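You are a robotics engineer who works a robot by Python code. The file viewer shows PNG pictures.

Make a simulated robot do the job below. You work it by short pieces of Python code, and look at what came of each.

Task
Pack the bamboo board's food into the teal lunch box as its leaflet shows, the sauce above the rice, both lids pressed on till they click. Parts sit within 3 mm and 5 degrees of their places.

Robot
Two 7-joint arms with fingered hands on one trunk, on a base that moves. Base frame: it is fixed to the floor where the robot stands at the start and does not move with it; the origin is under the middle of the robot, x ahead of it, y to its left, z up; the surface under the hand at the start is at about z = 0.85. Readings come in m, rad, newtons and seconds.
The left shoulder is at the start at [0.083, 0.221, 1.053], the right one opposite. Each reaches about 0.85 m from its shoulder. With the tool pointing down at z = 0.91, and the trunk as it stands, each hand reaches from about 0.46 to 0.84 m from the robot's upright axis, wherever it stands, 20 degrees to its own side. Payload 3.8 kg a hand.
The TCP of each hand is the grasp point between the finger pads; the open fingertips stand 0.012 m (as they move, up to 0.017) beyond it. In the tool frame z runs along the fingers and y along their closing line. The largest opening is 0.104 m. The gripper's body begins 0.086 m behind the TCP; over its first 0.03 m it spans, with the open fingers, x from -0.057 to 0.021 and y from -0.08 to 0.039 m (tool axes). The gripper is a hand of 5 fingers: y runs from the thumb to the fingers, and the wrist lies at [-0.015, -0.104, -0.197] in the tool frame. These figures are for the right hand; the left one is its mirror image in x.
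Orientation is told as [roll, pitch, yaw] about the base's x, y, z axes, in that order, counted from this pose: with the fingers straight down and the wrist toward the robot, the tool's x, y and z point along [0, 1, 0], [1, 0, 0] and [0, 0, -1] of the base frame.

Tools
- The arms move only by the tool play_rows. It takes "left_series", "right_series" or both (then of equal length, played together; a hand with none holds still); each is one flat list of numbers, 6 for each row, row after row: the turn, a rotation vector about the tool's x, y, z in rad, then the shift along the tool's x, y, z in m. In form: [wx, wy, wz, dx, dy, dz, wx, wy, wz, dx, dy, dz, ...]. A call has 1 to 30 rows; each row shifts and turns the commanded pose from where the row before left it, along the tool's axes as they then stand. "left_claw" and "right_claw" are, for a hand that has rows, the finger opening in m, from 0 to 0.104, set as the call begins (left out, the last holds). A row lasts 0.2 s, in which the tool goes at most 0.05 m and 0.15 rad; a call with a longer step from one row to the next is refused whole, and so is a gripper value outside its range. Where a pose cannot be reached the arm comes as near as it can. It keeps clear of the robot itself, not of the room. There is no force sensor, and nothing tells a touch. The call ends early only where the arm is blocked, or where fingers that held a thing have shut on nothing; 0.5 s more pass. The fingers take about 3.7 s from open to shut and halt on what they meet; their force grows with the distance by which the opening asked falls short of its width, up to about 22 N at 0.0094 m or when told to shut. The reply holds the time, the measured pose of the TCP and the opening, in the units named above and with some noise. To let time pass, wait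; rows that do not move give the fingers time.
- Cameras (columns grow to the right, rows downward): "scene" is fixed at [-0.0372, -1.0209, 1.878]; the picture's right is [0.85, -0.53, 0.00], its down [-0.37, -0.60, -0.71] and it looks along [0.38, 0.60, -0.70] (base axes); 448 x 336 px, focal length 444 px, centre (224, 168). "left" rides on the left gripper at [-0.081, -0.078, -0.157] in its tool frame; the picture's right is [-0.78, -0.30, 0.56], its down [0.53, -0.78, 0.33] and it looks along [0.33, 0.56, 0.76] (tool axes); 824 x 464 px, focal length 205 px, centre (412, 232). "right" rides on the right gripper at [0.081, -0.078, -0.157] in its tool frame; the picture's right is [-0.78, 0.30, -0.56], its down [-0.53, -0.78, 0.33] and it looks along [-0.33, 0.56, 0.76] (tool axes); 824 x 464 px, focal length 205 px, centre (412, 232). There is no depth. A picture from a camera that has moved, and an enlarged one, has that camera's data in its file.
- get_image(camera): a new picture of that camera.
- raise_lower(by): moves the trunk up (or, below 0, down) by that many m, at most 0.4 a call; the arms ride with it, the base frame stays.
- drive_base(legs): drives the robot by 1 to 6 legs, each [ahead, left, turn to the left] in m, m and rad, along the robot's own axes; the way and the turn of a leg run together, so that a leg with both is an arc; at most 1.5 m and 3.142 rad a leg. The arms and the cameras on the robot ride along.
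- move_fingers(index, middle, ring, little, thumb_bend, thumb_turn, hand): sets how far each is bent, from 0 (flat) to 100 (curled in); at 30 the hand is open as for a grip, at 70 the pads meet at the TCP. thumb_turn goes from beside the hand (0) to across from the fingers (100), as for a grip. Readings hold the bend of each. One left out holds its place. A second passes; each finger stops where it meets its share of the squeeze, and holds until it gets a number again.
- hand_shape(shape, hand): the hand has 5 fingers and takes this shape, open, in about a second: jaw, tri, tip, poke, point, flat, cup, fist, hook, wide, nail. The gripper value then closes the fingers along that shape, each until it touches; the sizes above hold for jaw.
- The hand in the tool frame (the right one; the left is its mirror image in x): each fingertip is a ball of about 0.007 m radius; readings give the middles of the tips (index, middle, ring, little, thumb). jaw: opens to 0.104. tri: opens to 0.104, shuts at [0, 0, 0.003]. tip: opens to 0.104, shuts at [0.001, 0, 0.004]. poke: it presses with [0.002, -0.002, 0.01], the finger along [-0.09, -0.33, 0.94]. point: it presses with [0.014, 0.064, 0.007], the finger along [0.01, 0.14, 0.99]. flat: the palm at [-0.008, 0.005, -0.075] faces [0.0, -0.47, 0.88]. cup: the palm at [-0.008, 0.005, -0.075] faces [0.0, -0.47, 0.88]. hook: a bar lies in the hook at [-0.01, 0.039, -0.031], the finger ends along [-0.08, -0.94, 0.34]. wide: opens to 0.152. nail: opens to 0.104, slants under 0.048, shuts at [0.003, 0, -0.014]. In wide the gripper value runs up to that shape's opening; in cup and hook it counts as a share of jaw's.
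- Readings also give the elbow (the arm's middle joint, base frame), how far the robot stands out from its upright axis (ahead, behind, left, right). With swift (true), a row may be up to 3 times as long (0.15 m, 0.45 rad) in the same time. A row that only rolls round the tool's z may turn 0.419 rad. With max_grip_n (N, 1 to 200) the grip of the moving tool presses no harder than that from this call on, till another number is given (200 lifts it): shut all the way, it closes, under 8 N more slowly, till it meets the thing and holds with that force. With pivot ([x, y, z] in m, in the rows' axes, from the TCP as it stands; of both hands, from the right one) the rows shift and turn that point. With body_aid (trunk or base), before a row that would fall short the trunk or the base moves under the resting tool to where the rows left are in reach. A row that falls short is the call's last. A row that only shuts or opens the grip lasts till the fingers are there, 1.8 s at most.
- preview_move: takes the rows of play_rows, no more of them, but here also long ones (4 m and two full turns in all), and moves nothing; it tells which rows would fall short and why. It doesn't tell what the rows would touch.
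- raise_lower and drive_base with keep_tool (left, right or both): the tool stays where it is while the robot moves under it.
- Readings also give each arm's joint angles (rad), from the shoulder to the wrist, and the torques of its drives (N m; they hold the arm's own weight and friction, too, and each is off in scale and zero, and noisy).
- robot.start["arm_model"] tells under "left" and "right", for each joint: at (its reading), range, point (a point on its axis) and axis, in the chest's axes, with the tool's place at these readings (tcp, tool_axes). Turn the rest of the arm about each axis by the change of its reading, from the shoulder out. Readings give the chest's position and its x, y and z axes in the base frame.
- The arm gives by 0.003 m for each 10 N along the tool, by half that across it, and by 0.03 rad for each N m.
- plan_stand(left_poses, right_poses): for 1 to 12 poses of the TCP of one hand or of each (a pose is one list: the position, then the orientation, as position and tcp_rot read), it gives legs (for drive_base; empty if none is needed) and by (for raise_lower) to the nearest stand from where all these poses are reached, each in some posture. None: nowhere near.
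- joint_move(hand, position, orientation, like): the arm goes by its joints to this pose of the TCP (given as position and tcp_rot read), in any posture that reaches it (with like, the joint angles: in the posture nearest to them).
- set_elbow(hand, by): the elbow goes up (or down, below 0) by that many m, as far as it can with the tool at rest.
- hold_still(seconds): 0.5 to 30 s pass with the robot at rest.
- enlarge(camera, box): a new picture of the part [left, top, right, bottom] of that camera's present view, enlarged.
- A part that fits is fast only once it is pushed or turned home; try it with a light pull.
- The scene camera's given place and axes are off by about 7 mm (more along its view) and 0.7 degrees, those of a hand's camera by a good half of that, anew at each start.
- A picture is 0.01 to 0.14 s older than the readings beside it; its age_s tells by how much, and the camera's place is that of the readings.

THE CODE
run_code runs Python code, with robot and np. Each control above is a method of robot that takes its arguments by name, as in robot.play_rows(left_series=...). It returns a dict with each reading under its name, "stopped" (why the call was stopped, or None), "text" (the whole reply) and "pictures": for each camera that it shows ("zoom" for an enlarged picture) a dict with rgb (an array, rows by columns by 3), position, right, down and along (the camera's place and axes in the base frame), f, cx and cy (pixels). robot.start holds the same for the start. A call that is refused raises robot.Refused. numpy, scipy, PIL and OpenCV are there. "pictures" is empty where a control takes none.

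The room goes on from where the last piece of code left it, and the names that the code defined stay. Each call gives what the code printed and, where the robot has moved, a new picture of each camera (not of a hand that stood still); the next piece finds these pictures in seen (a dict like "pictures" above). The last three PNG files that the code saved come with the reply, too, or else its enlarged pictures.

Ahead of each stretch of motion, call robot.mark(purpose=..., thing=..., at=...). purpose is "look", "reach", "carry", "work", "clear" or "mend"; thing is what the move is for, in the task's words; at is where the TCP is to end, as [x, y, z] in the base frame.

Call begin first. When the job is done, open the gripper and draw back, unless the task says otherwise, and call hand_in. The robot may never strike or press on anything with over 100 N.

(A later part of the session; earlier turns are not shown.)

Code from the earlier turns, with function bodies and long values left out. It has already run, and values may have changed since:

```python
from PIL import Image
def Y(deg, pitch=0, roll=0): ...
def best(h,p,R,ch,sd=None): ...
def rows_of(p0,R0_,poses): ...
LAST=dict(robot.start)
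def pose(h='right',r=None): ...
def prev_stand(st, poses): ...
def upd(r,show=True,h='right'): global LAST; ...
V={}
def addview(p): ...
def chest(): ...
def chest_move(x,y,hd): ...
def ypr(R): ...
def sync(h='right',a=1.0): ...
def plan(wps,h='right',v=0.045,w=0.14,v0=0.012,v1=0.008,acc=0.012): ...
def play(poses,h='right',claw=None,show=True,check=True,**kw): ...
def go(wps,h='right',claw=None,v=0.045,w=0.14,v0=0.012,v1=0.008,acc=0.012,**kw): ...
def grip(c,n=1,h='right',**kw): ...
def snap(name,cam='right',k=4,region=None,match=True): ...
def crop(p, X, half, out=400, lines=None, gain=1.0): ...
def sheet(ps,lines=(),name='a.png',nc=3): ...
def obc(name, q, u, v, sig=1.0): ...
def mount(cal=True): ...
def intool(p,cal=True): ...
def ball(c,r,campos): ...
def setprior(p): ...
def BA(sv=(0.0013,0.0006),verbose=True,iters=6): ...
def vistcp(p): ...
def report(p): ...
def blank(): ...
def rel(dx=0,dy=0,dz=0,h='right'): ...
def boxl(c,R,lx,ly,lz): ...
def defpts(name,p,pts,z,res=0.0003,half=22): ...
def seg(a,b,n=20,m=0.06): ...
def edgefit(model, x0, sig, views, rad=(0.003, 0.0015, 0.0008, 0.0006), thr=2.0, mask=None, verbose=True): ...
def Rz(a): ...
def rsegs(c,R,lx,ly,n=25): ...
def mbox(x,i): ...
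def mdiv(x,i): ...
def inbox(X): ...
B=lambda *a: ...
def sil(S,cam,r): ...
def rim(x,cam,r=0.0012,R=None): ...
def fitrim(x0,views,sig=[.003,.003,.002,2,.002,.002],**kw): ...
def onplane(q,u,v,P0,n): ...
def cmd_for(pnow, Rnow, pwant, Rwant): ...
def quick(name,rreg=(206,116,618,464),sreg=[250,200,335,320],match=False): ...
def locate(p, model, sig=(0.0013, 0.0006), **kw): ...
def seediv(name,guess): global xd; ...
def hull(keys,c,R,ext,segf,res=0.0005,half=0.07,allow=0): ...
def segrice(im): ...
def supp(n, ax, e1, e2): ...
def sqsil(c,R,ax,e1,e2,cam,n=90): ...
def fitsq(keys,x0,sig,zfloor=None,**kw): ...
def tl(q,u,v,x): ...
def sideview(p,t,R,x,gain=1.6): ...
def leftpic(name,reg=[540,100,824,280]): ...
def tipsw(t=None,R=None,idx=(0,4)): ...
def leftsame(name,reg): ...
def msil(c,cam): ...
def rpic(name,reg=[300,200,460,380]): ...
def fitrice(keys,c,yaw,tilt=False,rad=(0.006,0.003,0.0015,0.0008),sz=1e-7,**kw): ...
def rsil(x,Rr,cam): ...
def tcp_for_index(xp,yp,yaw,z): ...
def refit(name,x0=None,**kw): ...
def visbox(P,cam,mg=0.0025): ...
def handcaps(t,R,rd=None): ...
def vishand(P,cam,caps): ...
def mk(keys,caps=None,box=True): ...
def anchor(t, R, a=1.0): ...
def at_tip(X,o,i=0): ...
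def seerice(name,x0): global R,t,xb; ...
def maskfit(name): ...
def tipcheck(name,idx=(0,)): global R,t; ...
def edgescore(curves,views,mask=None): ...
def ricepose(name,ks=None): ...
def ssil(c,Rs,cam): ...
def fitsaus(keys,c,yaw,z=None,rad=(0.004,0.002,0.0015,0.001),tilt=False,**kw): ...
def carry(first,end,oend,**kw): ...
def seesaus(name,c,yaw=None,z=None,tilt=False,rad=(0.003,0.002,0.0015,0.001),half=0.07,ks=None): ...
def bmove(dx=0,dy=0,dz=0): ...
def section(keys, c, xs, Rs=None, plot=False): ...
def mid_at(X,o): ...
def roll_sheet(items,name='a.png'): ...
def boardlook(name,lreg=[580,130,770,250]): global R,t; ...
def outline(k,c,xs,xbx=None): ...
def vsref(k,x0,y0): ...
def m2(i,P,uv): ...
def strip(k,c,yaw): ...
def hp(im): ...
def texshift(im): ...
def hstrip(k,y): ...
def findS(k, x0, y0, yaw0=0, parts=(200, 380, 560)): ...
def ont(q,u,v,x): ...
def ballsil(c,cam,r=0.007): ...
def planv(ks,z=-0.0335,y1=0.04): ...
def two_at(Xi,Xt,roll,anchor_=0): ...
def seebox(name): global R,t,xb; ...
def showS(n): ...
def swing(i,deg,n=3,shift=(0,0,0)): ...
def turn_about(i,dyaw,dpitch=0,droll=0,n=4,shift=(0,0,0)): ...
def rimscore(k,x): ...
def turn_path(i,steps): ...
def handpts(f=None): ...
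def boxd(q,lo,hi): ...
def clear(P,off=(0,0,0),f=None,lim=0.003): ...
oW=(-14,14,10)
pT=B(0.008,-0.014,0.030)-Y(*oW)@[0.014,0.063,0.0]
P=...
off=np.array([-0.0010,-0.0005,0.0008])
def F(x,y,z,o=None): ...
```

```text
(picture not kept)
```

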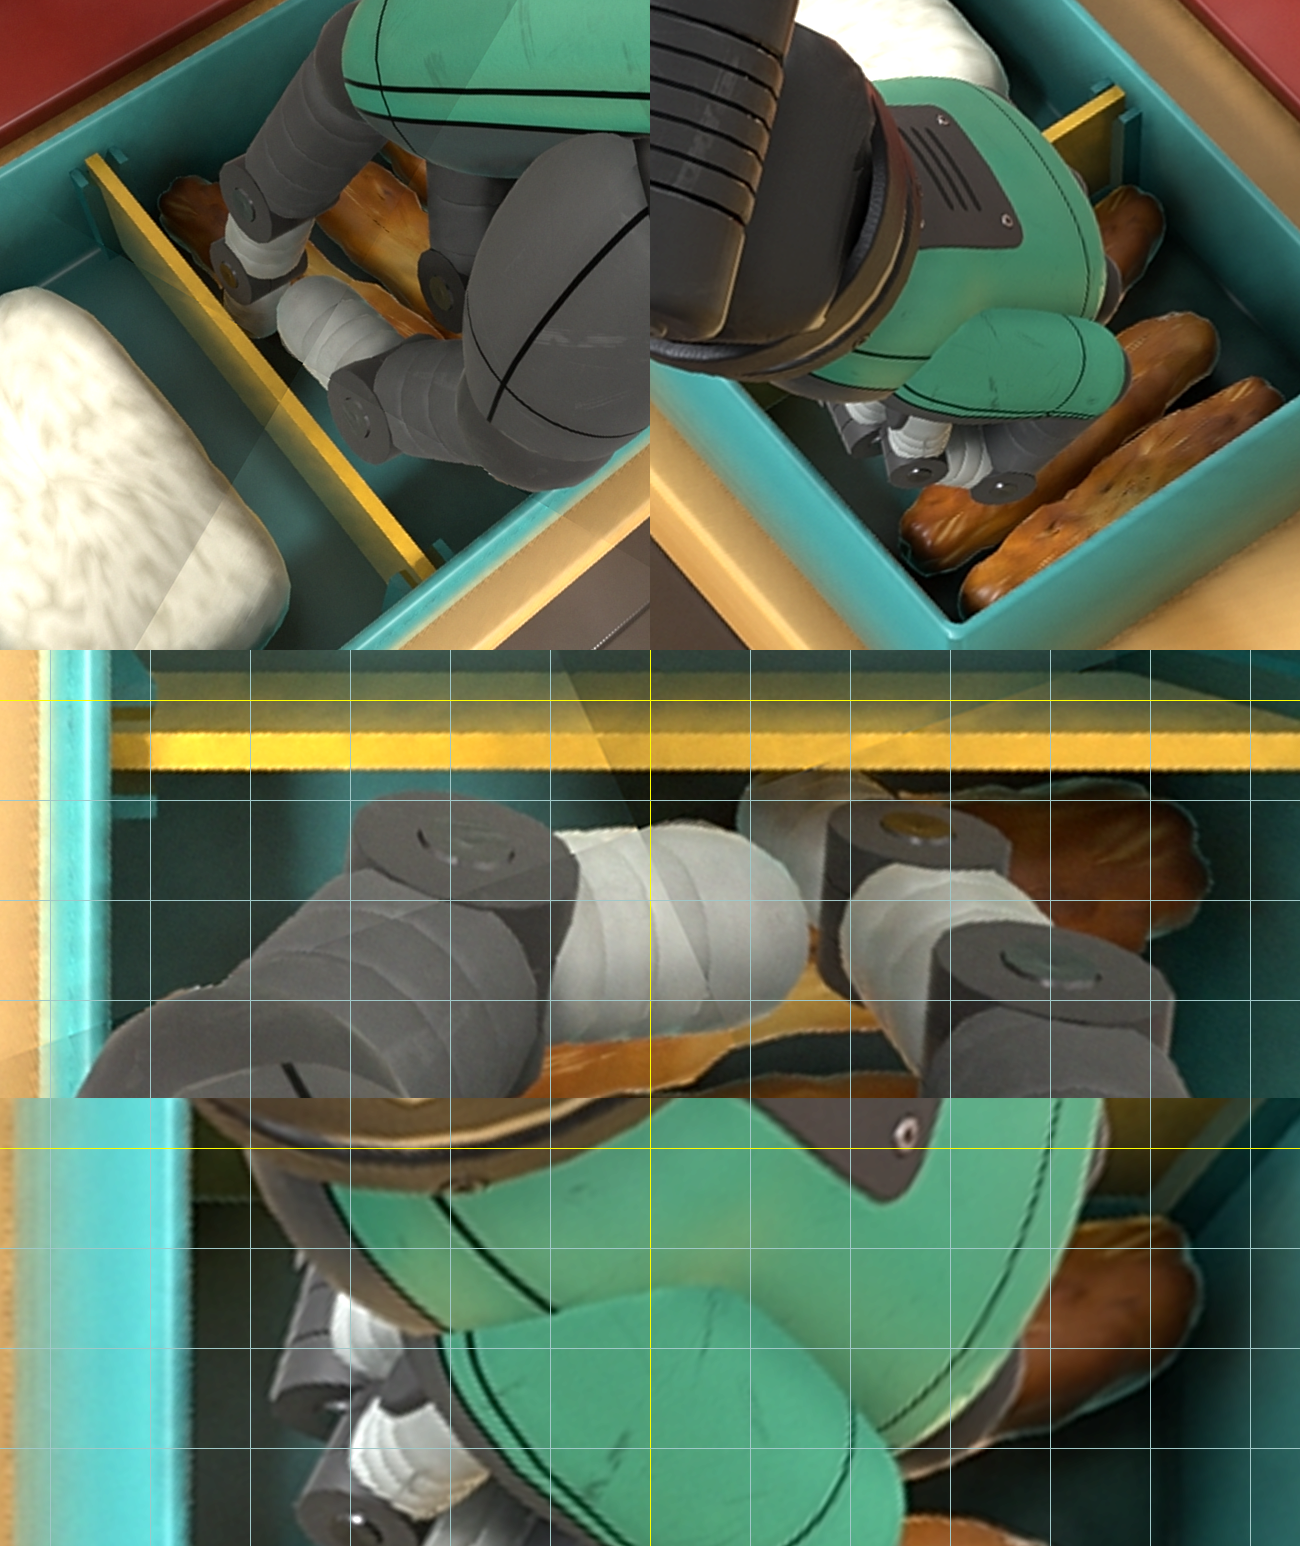

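```python
off=np.array([-0.0013,-0.0006,0.0005])
oW=(-14,12,4)
go([(bmove(-0.001,0,0.009),None),F(5,-24,-10),F(-2.5,-36.5,-11),F(-2.5,-37,-15.5)],v=0.008,w=0.06,v0=0.006,v1=0.002,acc=0.002)
print(LAST['right_bend'],LAST['right_fingertips'])
def showS(n,y1=0.062):
    sheet([crop(V[k],B(0,-0.03,-0.025),0.075,650,gain=1.6)['rgb'][60:560] for k in ['r'+n,'s'+n]])
    a=np.array(Image.open('a.png')); Image.fromarray(np.vstack([a]+planv(['r'+n,'s'+n],y1=y1))).save('a.png')
seebox('114'); showS('114')
```

```text
t 308.3 stopped: None | pos [0.3669, -0.5979, 0.892] rpy [  3.8  11.9 -14.2] w 0.0
   q [-0.806, 0.641, 1.566, 1.054, 1.241, -1.41, -0.864] tau [-7.52, 7.66, 4.39, 2.15, 0.51, 0.37, -0.04] elbow [0.1807, -0.3028, 1.097] base [0.1683, 0.1386, 0.346] chest [0.1535, 0.1326, 1.242]
   rows 8 meas-cmd mm [-3.   0.2  0.6] deg [-0.21 -0.14 -0.22]
[29.0, 100.0, 100.0, 100.0, 99.0, 87.0] [[0.0142, 0.0623, -0.0003], [-0.0082, -0.0074, -0.0573], [-0.025, -0.0101, -0.0635], [-0.0368, -0.01, -0.0671], [0.0187, 0.0305, -0.027]]
[ 0.4399 -0.5637  0.8957 -9.495 ]
seen tcp [ 0.3683 -0.5978  0.8915] [-14.28  11.91   3.76] | minus cmd [-1.6  0.3  0.1] [-0.28 -0.09 -0.24]
tips [array([ -2.8, -36.5, -15.8]), array([-28.1, -31.6,  17.1])] seen-read [ 1.4  0.1 -0.5]
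r114 [-0.0963  0.0299  0.1722]
s114 [-0.3915 -0.5238  0.9765]
at 308 s; pictures: scene, right, z.png, a.png
```

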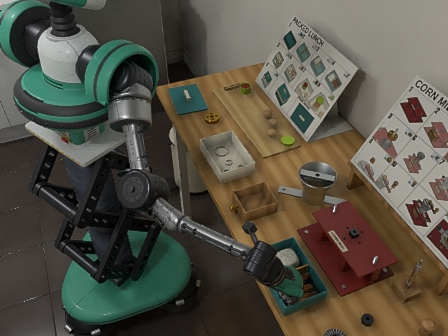

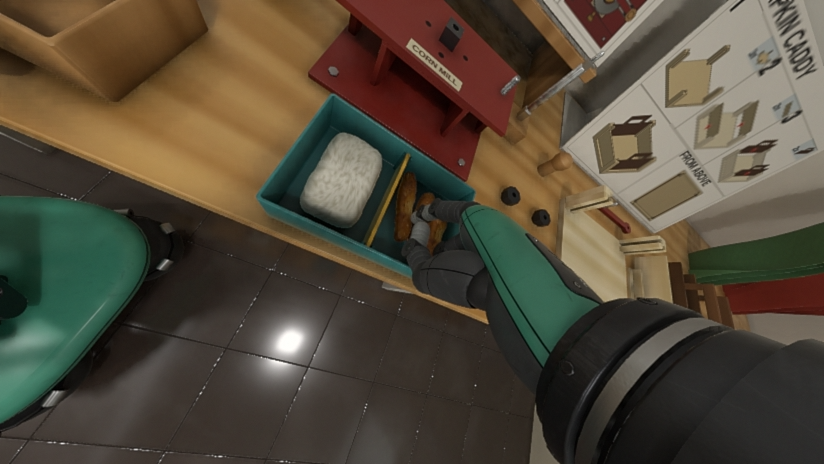

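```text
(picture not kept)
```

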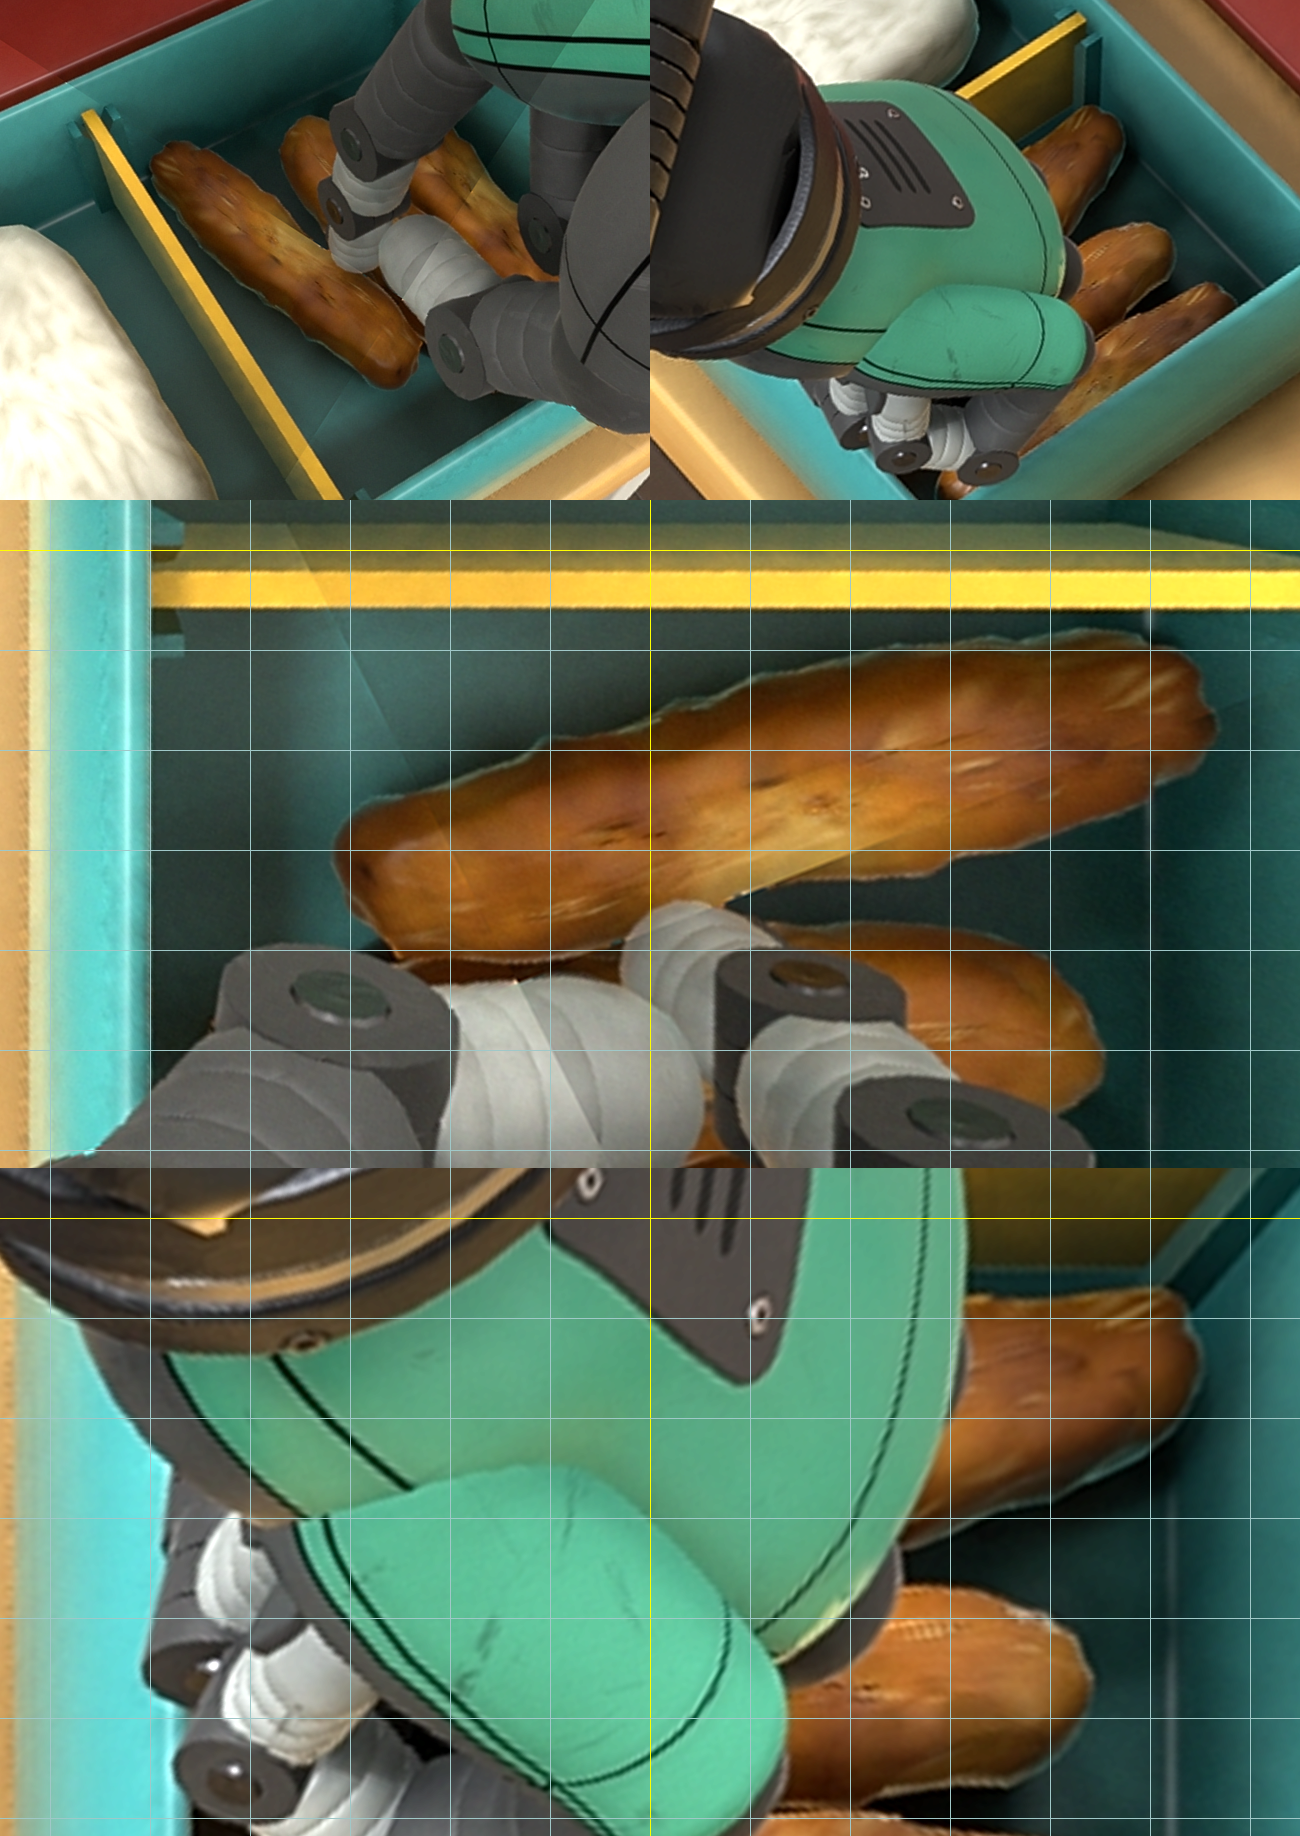

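```python
go([(bmove(0,-0.0012,-0.002),None),(bmove(0,-0.0008,-0.0036),None),(bmove(-0.0005,0.0008,-0.005),None),(bmove(-0.001,0.0022,-0.0057),None)],v=0.0012)
seebox('115'); showS('115')
```

```text
t 310.0 stopped: None | pos [0.3674, -0.5978, 0.8855] rpy [  3.7  11.9 -14.2] w 0.0
   q [-0.799, 0.635, 1.559, 1.054, 1.239, -1.401, -0.867] tau [-7.51, 7.32, 4.38, 2.53, 0.53, 0.24, 0.01] elbow [0.1827, -0.3044, 1.0956] base [0.1682, 0.1386, 0.346] chest [0.1535, 0.1327, 1.242]
   rows 7 meas-cmd mm [-1.9 -2.  -0.2] deg [-0.21 -0.14 -0.33]
[ 0.4399 -0.5637  0.8957 -9.4944]
seen tcp [ 0.3682 -0.5968  0.8869] [-14.26  11.93   3.66] | minus cmd [-1.1 -1.   1.2] [-0.26 -0.07 -0.34]
tips [array([ -3.1, -35.5, -20.5]), array([-28.3, -30.6,  12.4])] seen-read [0.8 1.  1.4]
r115 [-0.0965  0.0312  0.1675]
s115 [-0.3915 -0.5238  0.9765]
at 310 s; pictures: scene, right, z.png, a.png
```

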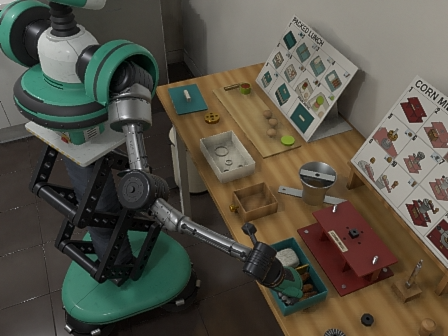

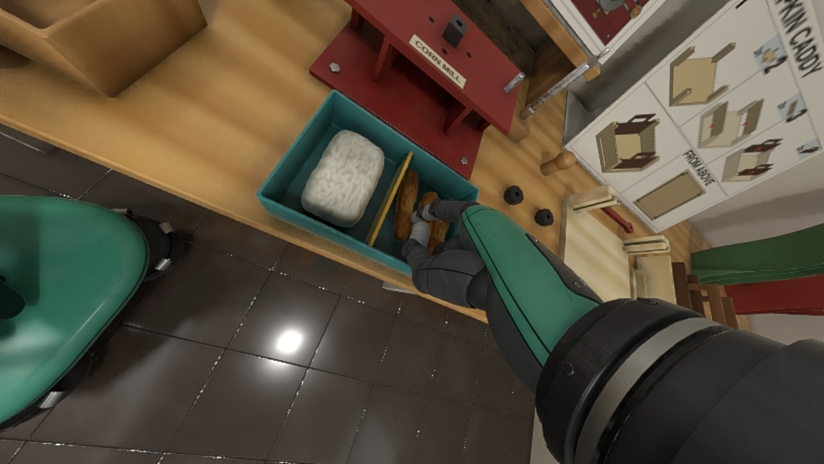

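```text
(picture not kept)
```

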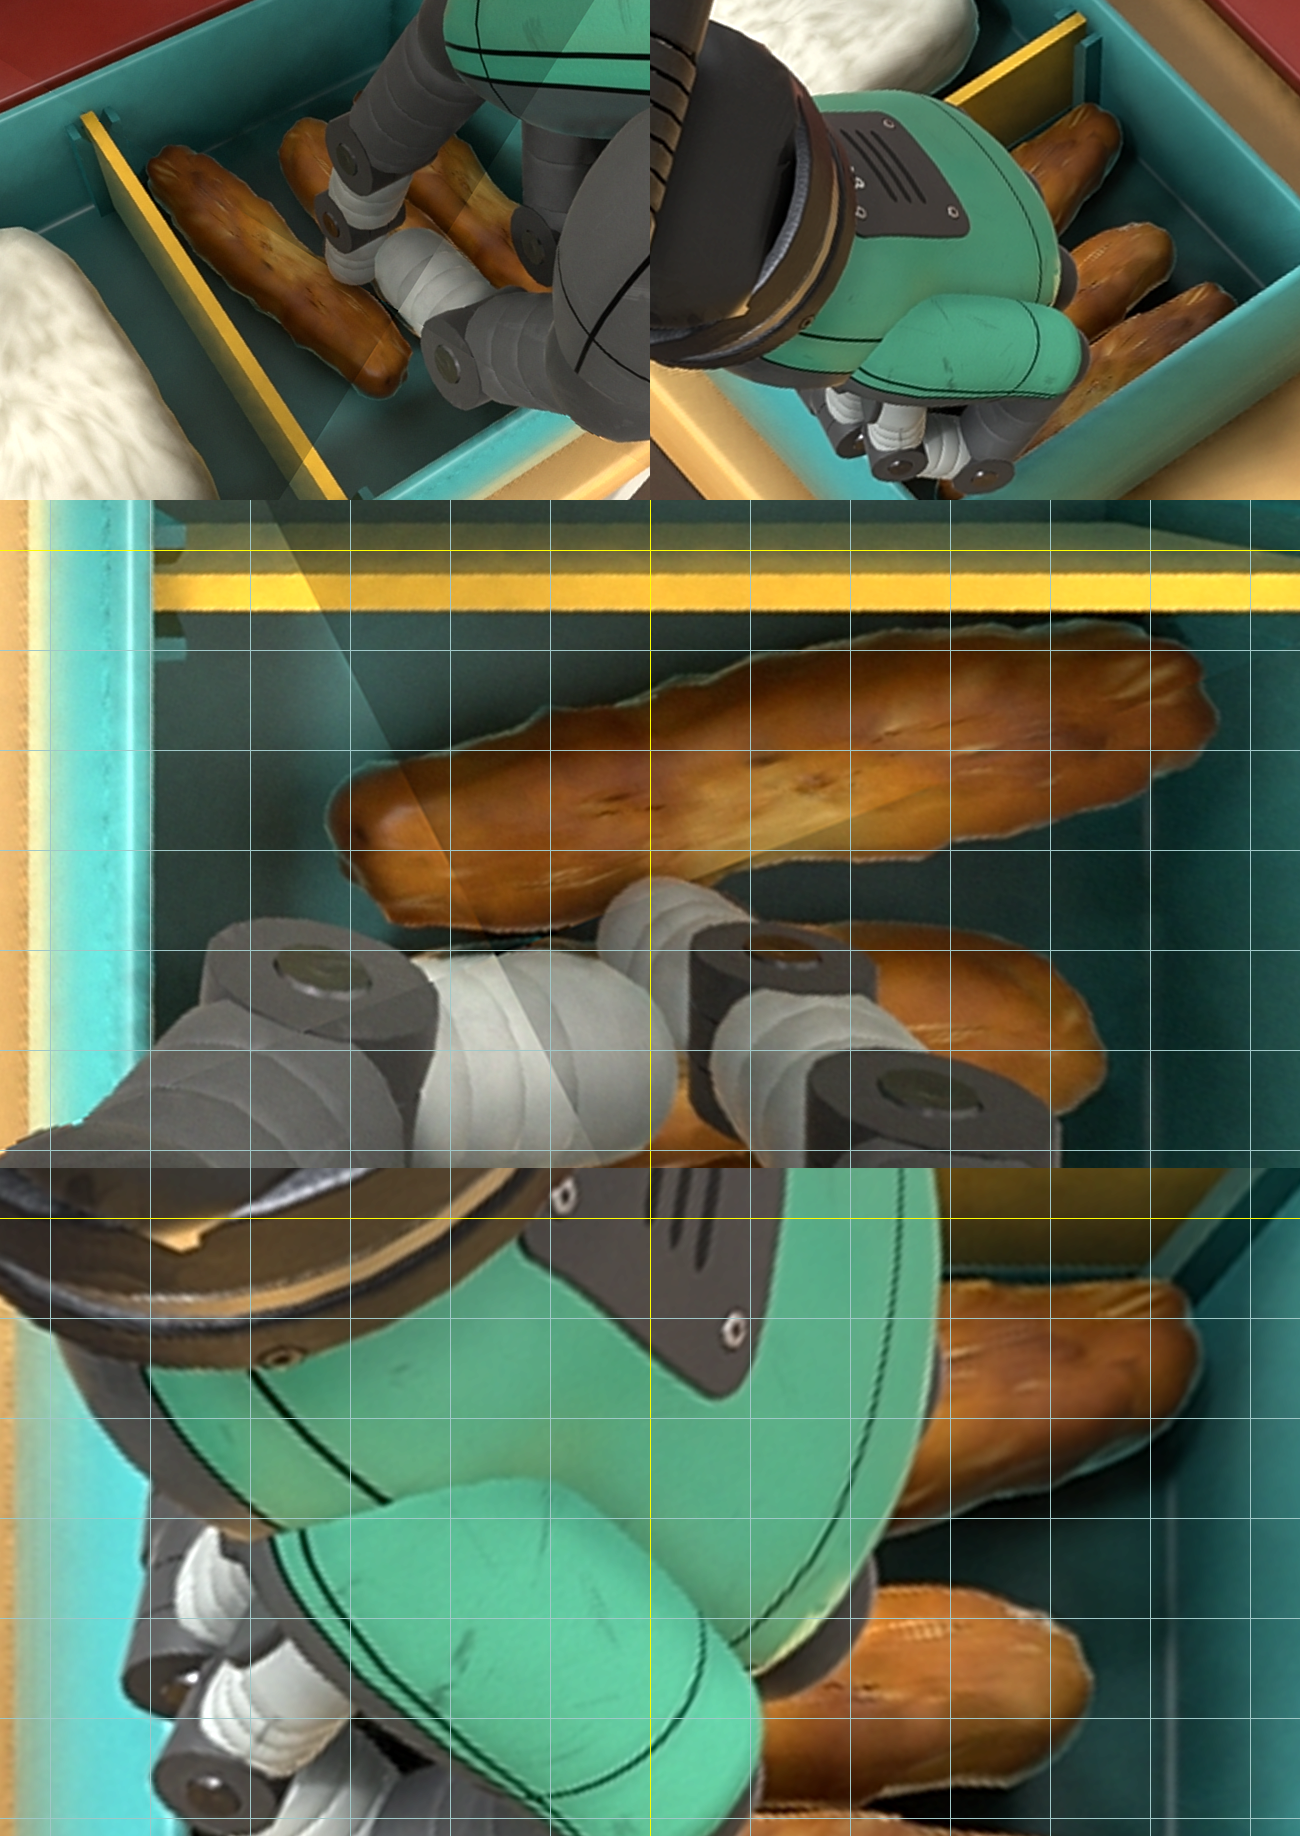

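```python
go([(bmove(-0.009,0.0003,-0.0003),None),(bmove(-0.0125,0.002,-0.0005),None),(bmove(-0.0135,0.0045,-0.0005),None)],v=0.002,v1=0.001,acc=0.001)
seebox('116'); showS('116')
```

```text
t 312.1 stopped: None | pos [0.3553, -0.5903, 0.8846] rpy [  3.8  11.9 -14.2] w 0.0
   q [-0.808, 0.585, 1.569, 1.107, 1.241, -1.41, -0.869] tau [-8.9, 7.21, 4.57, 2.4, 0.54, 0.28, 0.0] elbow [0.1661, -0.2968, 1.0934] base [0.1682, 0.1386, 0.346] chest [0.1534, 0.1327, 1.242]
   rows 9 meas-cmd mm [-1.4 -1.2 -0.6] deg [-0.21 -0.14 -0.22]
[ 0.4399 -0.5636  0.8957 -9.5377]
seen tcp [ 0.3547 -0.5897  0.8849] [-14.26  11.92   3.77] | minus cmd [-2.1 -0.6 -0.3] [-0.26 -0.08 -0.23]
tips [array([-17.6, -30.8, -22.5]), array([-42.8, -26. ,  10.4])] seen-read [-0.6  0.6  0.3]
r116 [-0.1111  0.0354  0.1655]
s116 [-0.3911 -0.5241  0.9765]
at 312 s; pictures: scene, right, z.png, a.png
```

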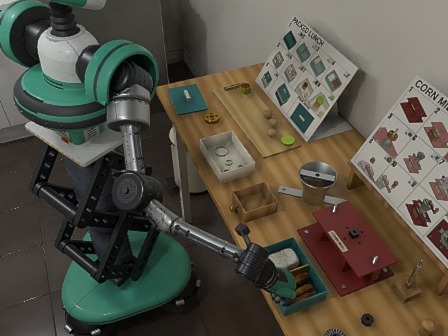

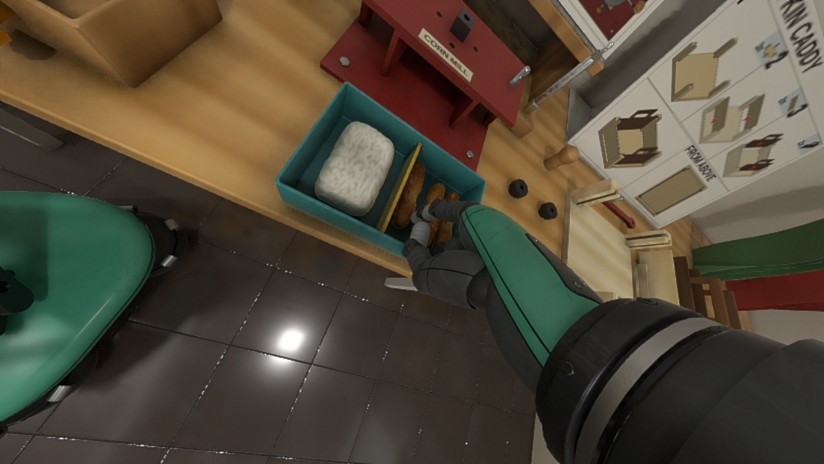

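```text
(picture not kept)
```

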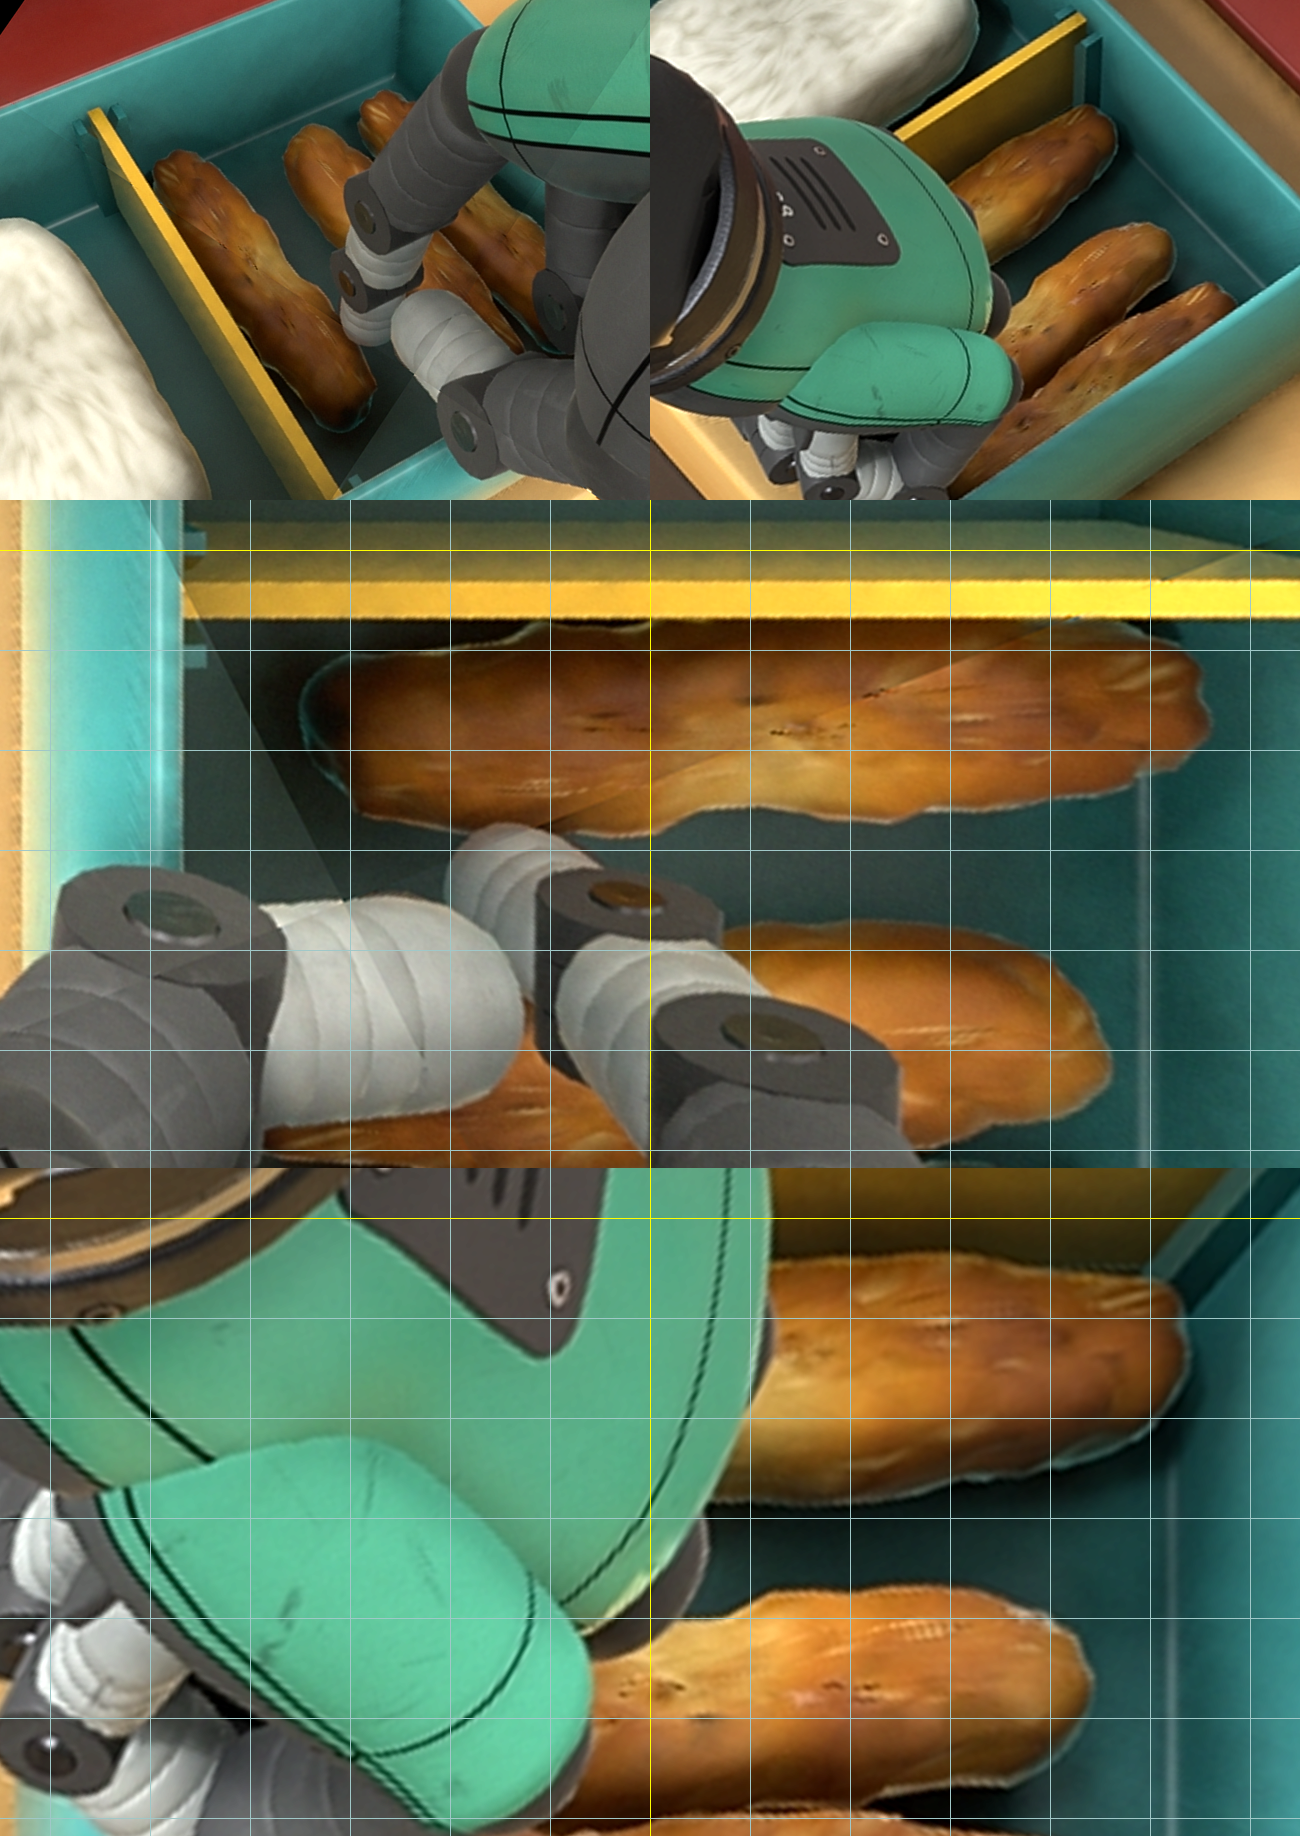

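```python
off=np.array([-0.0014,-0.0008,0.0005])
oW=(-14,9,6)
go([(bmove(0.001,-0.002,0.009),None),F(20,-22,-8),F(45,-15.5,-10),F(47.3,-15,-15)],v=0.012,w=0.06,v0=0.006,v1=0.002,acc=0.002)
print(LAST['right_bend'],LAST['right_fingertips'])
seebox('117'); showS('117',0.04)
```

```text
t 314.4 stopped: None | pos [0.4191, -0.5868, 0.8869] rpy [  5.7   8.9 -13.9] w 0.0
   q [-0.724, 0.674, 1.506, 1.072, 1.239, -1.381, -0.799] tau [-6.02, 8.34, 4.37, 2.68, 0.54, 0.42, -0.03] elbow [0.1984, -0.305, 1.0889] base [0.1682, 0.1386, 0.346] chest [0.1536, 0.1326, 1.242]
   rows 10 meas-cmd mm [-3.  -2.6 -1.3] deg [ 0.08 -0.06 -0.27]
[29.0, 100.0, 100.0, 100.0, 99.0, 87.0] [[0.0142, 0.0623, -0.0003], [-0.0082, -0.0074, -0.0573], [-0.025, -0.0101, -0.0635], [-0.0368, -0.01, -0.0671], [0.0187, 0.0305, -0.027]]
[ 0.4401 -0.5637  0.8957 -9.4596]
seen tcp [ 0.4214 -0.585   0.8874] [-13.82   9.23   5.51] | minus cmd [-0.7 -0.8 -0.8] [ 0.18  0.23 -0.49]
tips [array([ 47.7, -14.7, -16.7]), array([ 20.9, -10.7,  15.1])] seen-read [2.3 1.8 0.5]
r117 [-0.055   0.0466  0.1682]
s117 [-0.392  -0.5236  0.9765]
at 314 s; pictures: scene, right, z.png, a.png
```

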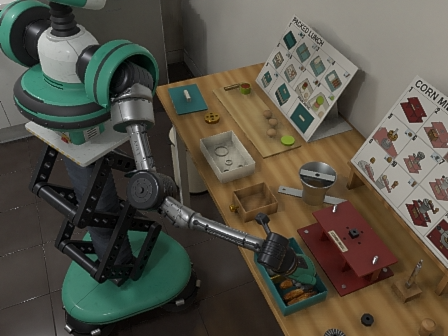

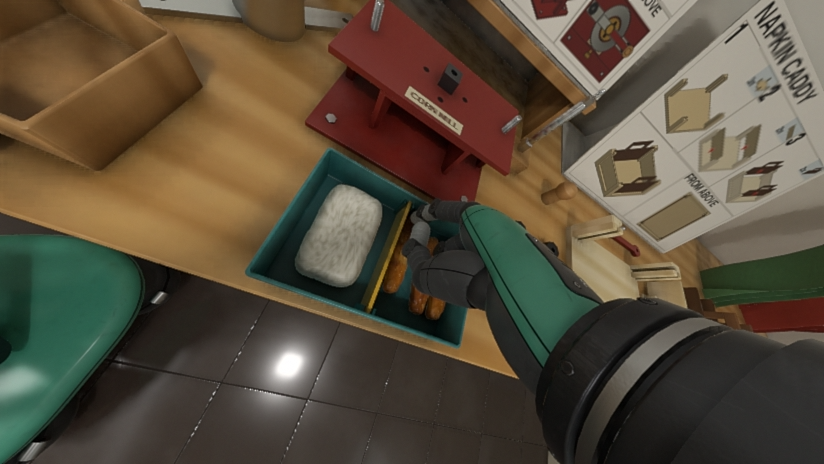

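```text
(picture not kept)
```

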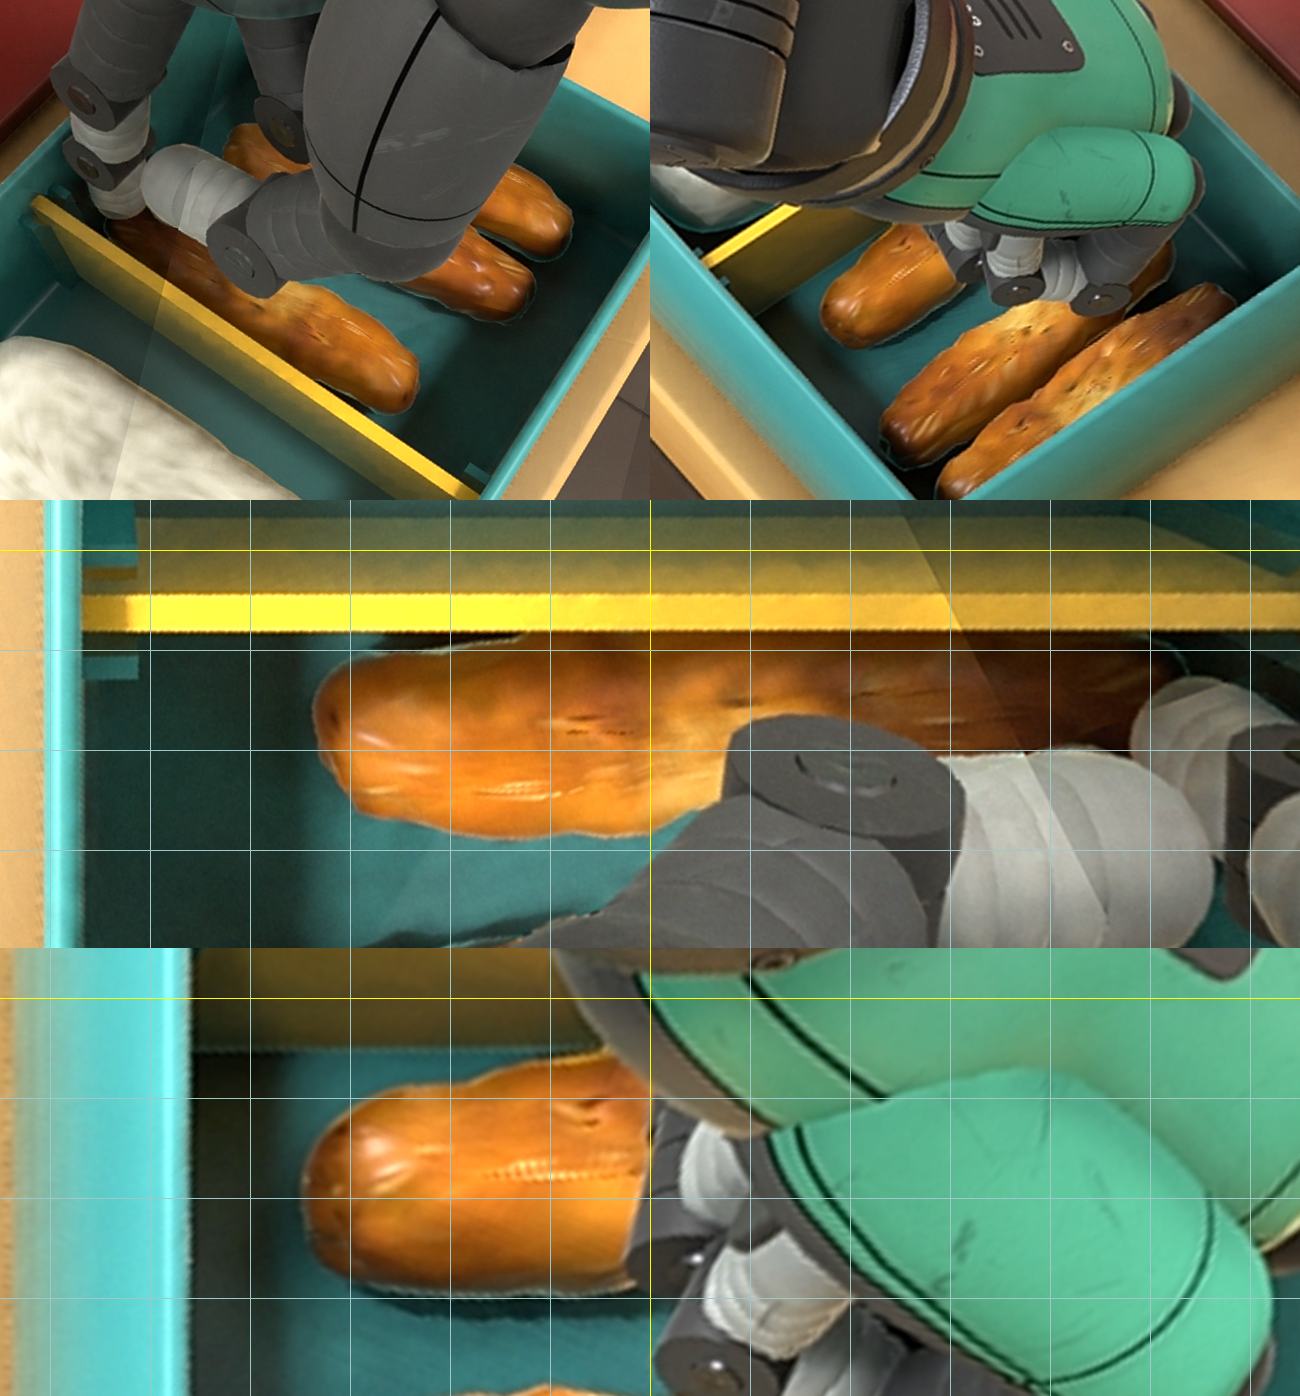

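```python
go([(bmove(0.0006,0,-0.002),None),(bmove(0.0003,-0.0001,-0.0042),None),(bmove(-0.003,-0.0006,-0.0052),None)],v=0.0014)
seebox('118'); showS('118',0.04); findS('s118',0.004,-0.017)
```

```text
t 316.1 stopped: None | pos [0.4176, -0.5851, 0.8839] rpy [  5.8   8.7 -13.9] w 0.0
   q [-0.721, 0.668, 1.506, 1.065, 1.243, -1.374, -0.815] tau [-6.99, 7.16, 3.78, 2.04, 0.14, 0.16, -0.05] elbow [0.1988, -0.3032, 1.0896] base [0.1683, 0.1386, 0.346] chest [0.1535, 0.133, 1.242]
   rows 6 meas-cmd mm [-1.4 -0.8  0.9] deg [ 0.13 -0.29 -0.16]
[ 0.44   -0.5637  0.8957 -9.4633]
seen tcp [ 0.4182 -0.5851  0.8839] [-13.83   8.74   5.78] | minus cmd [-0.8 -0.8  0.9] [ 0.17 -0.26 -0.22]
tips [array([ 45.5, -15.2, -20.4]), array([ 17.6, -11.5,  12. ])] seen-read [ 0.6  0.  -0. ]
r118 [-0.0597  0.0453  0.1646]
s118 [-0.3919 -0.5236  0.9765]
s118 markings say (x, y, match): [(8.4, -17.3, 0.53), (0.8, -21.5, 0.23), (10.0, -17.4, 0.27)]
at 316 s; pictures: scene, right, z.png, a.png
```

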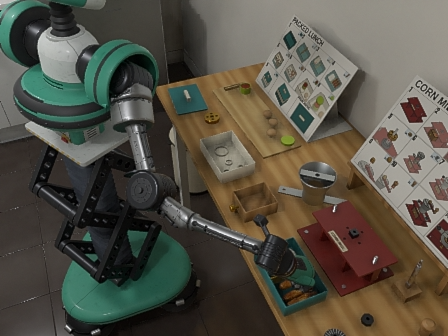

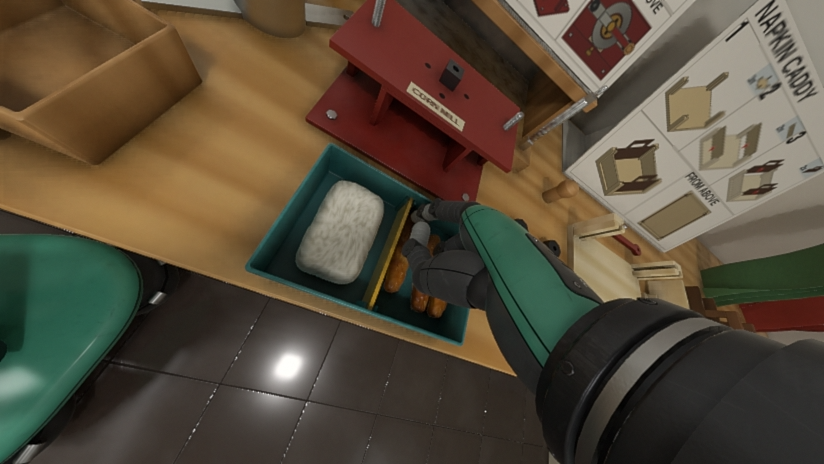

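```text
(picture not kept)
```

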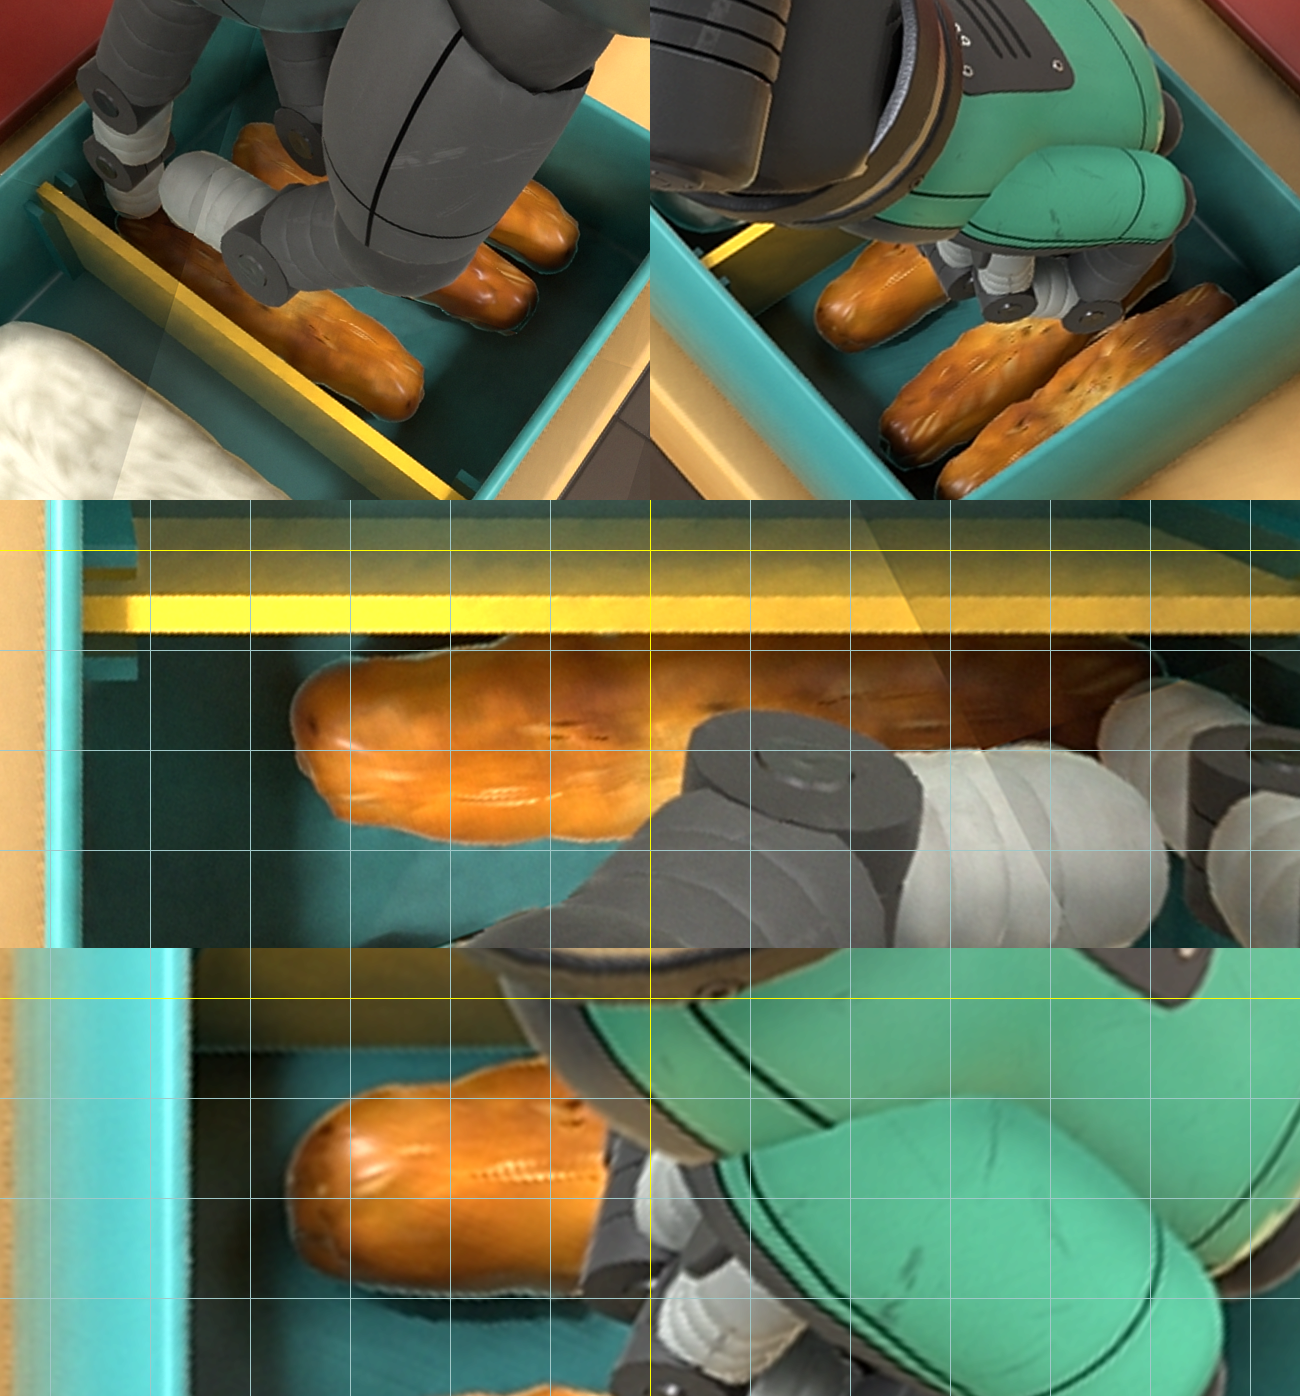

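```python
go([(bmove(-0.006,-0.0008,0),None)],v=0.0015)
seebox('119'); showS('119',0.04); findS('s119',0.002,-0.018)
```

```text
t 317.4 stopped: None | pos [0.4088, -0.5871, 0.8831] rpy [  5.8   8.8 -14. ] w 0.096
   q [-0.73, 0.654, 1.518, 1.072, 1.246, -1.381, -0.824] tau [-7.31, 7.4, 3.83, 2.33, 0.2, 0.17, -0.04] elbow [0.1946, -0.3031, 1.0869] base [0.1683, 0.1386, 0.346] chest [0.1535, 0.133, 1.242]
   rows 5 meas-cmd mm [-4.2 -3.   0.1] deg [ 0.02 -0.23 -0.21]
[ 0.44   -0.5637  0.8957 -9.4439]
seen tcp [ 0.4106 -0.5852  0.884 ] [-13.83   8.79   5.74] | minus cmd [-2.3 -1.1  1. ] [ 0.17 -0.21 -0.26]
tips [array([ 36.5, -16.7, -20.3]), array([ 10.2, -12.8,  12. ])] seen-read [1.8 1.9 0.9]
r119 [-0.0668  0.0441  0.1647]
s119 [-0.392  -0.5234  0.9765]
s119 markings say (x, y, match): [(-1.7, -18.0, 0.74), (5.4, -17.8, 0.2), (2.1, -13.5, 0.25)]
at 318 s; pictures: scene, right, z.png, a.png
```

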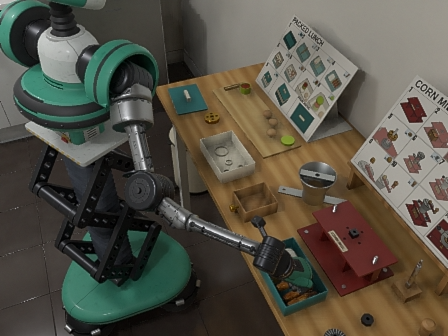

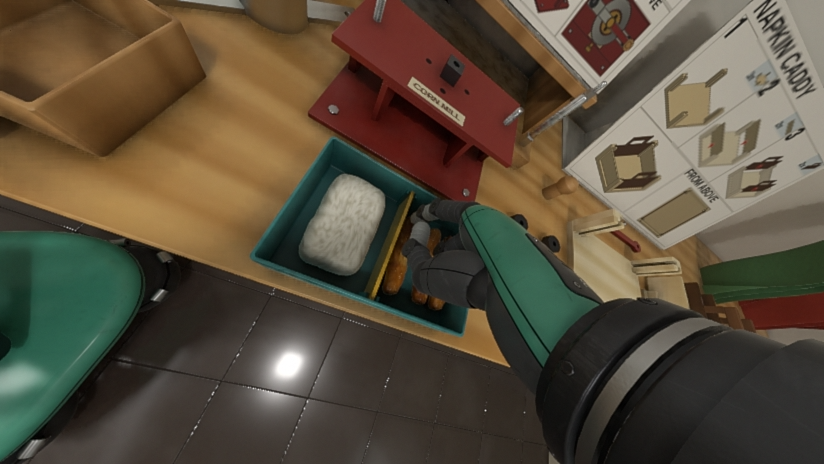

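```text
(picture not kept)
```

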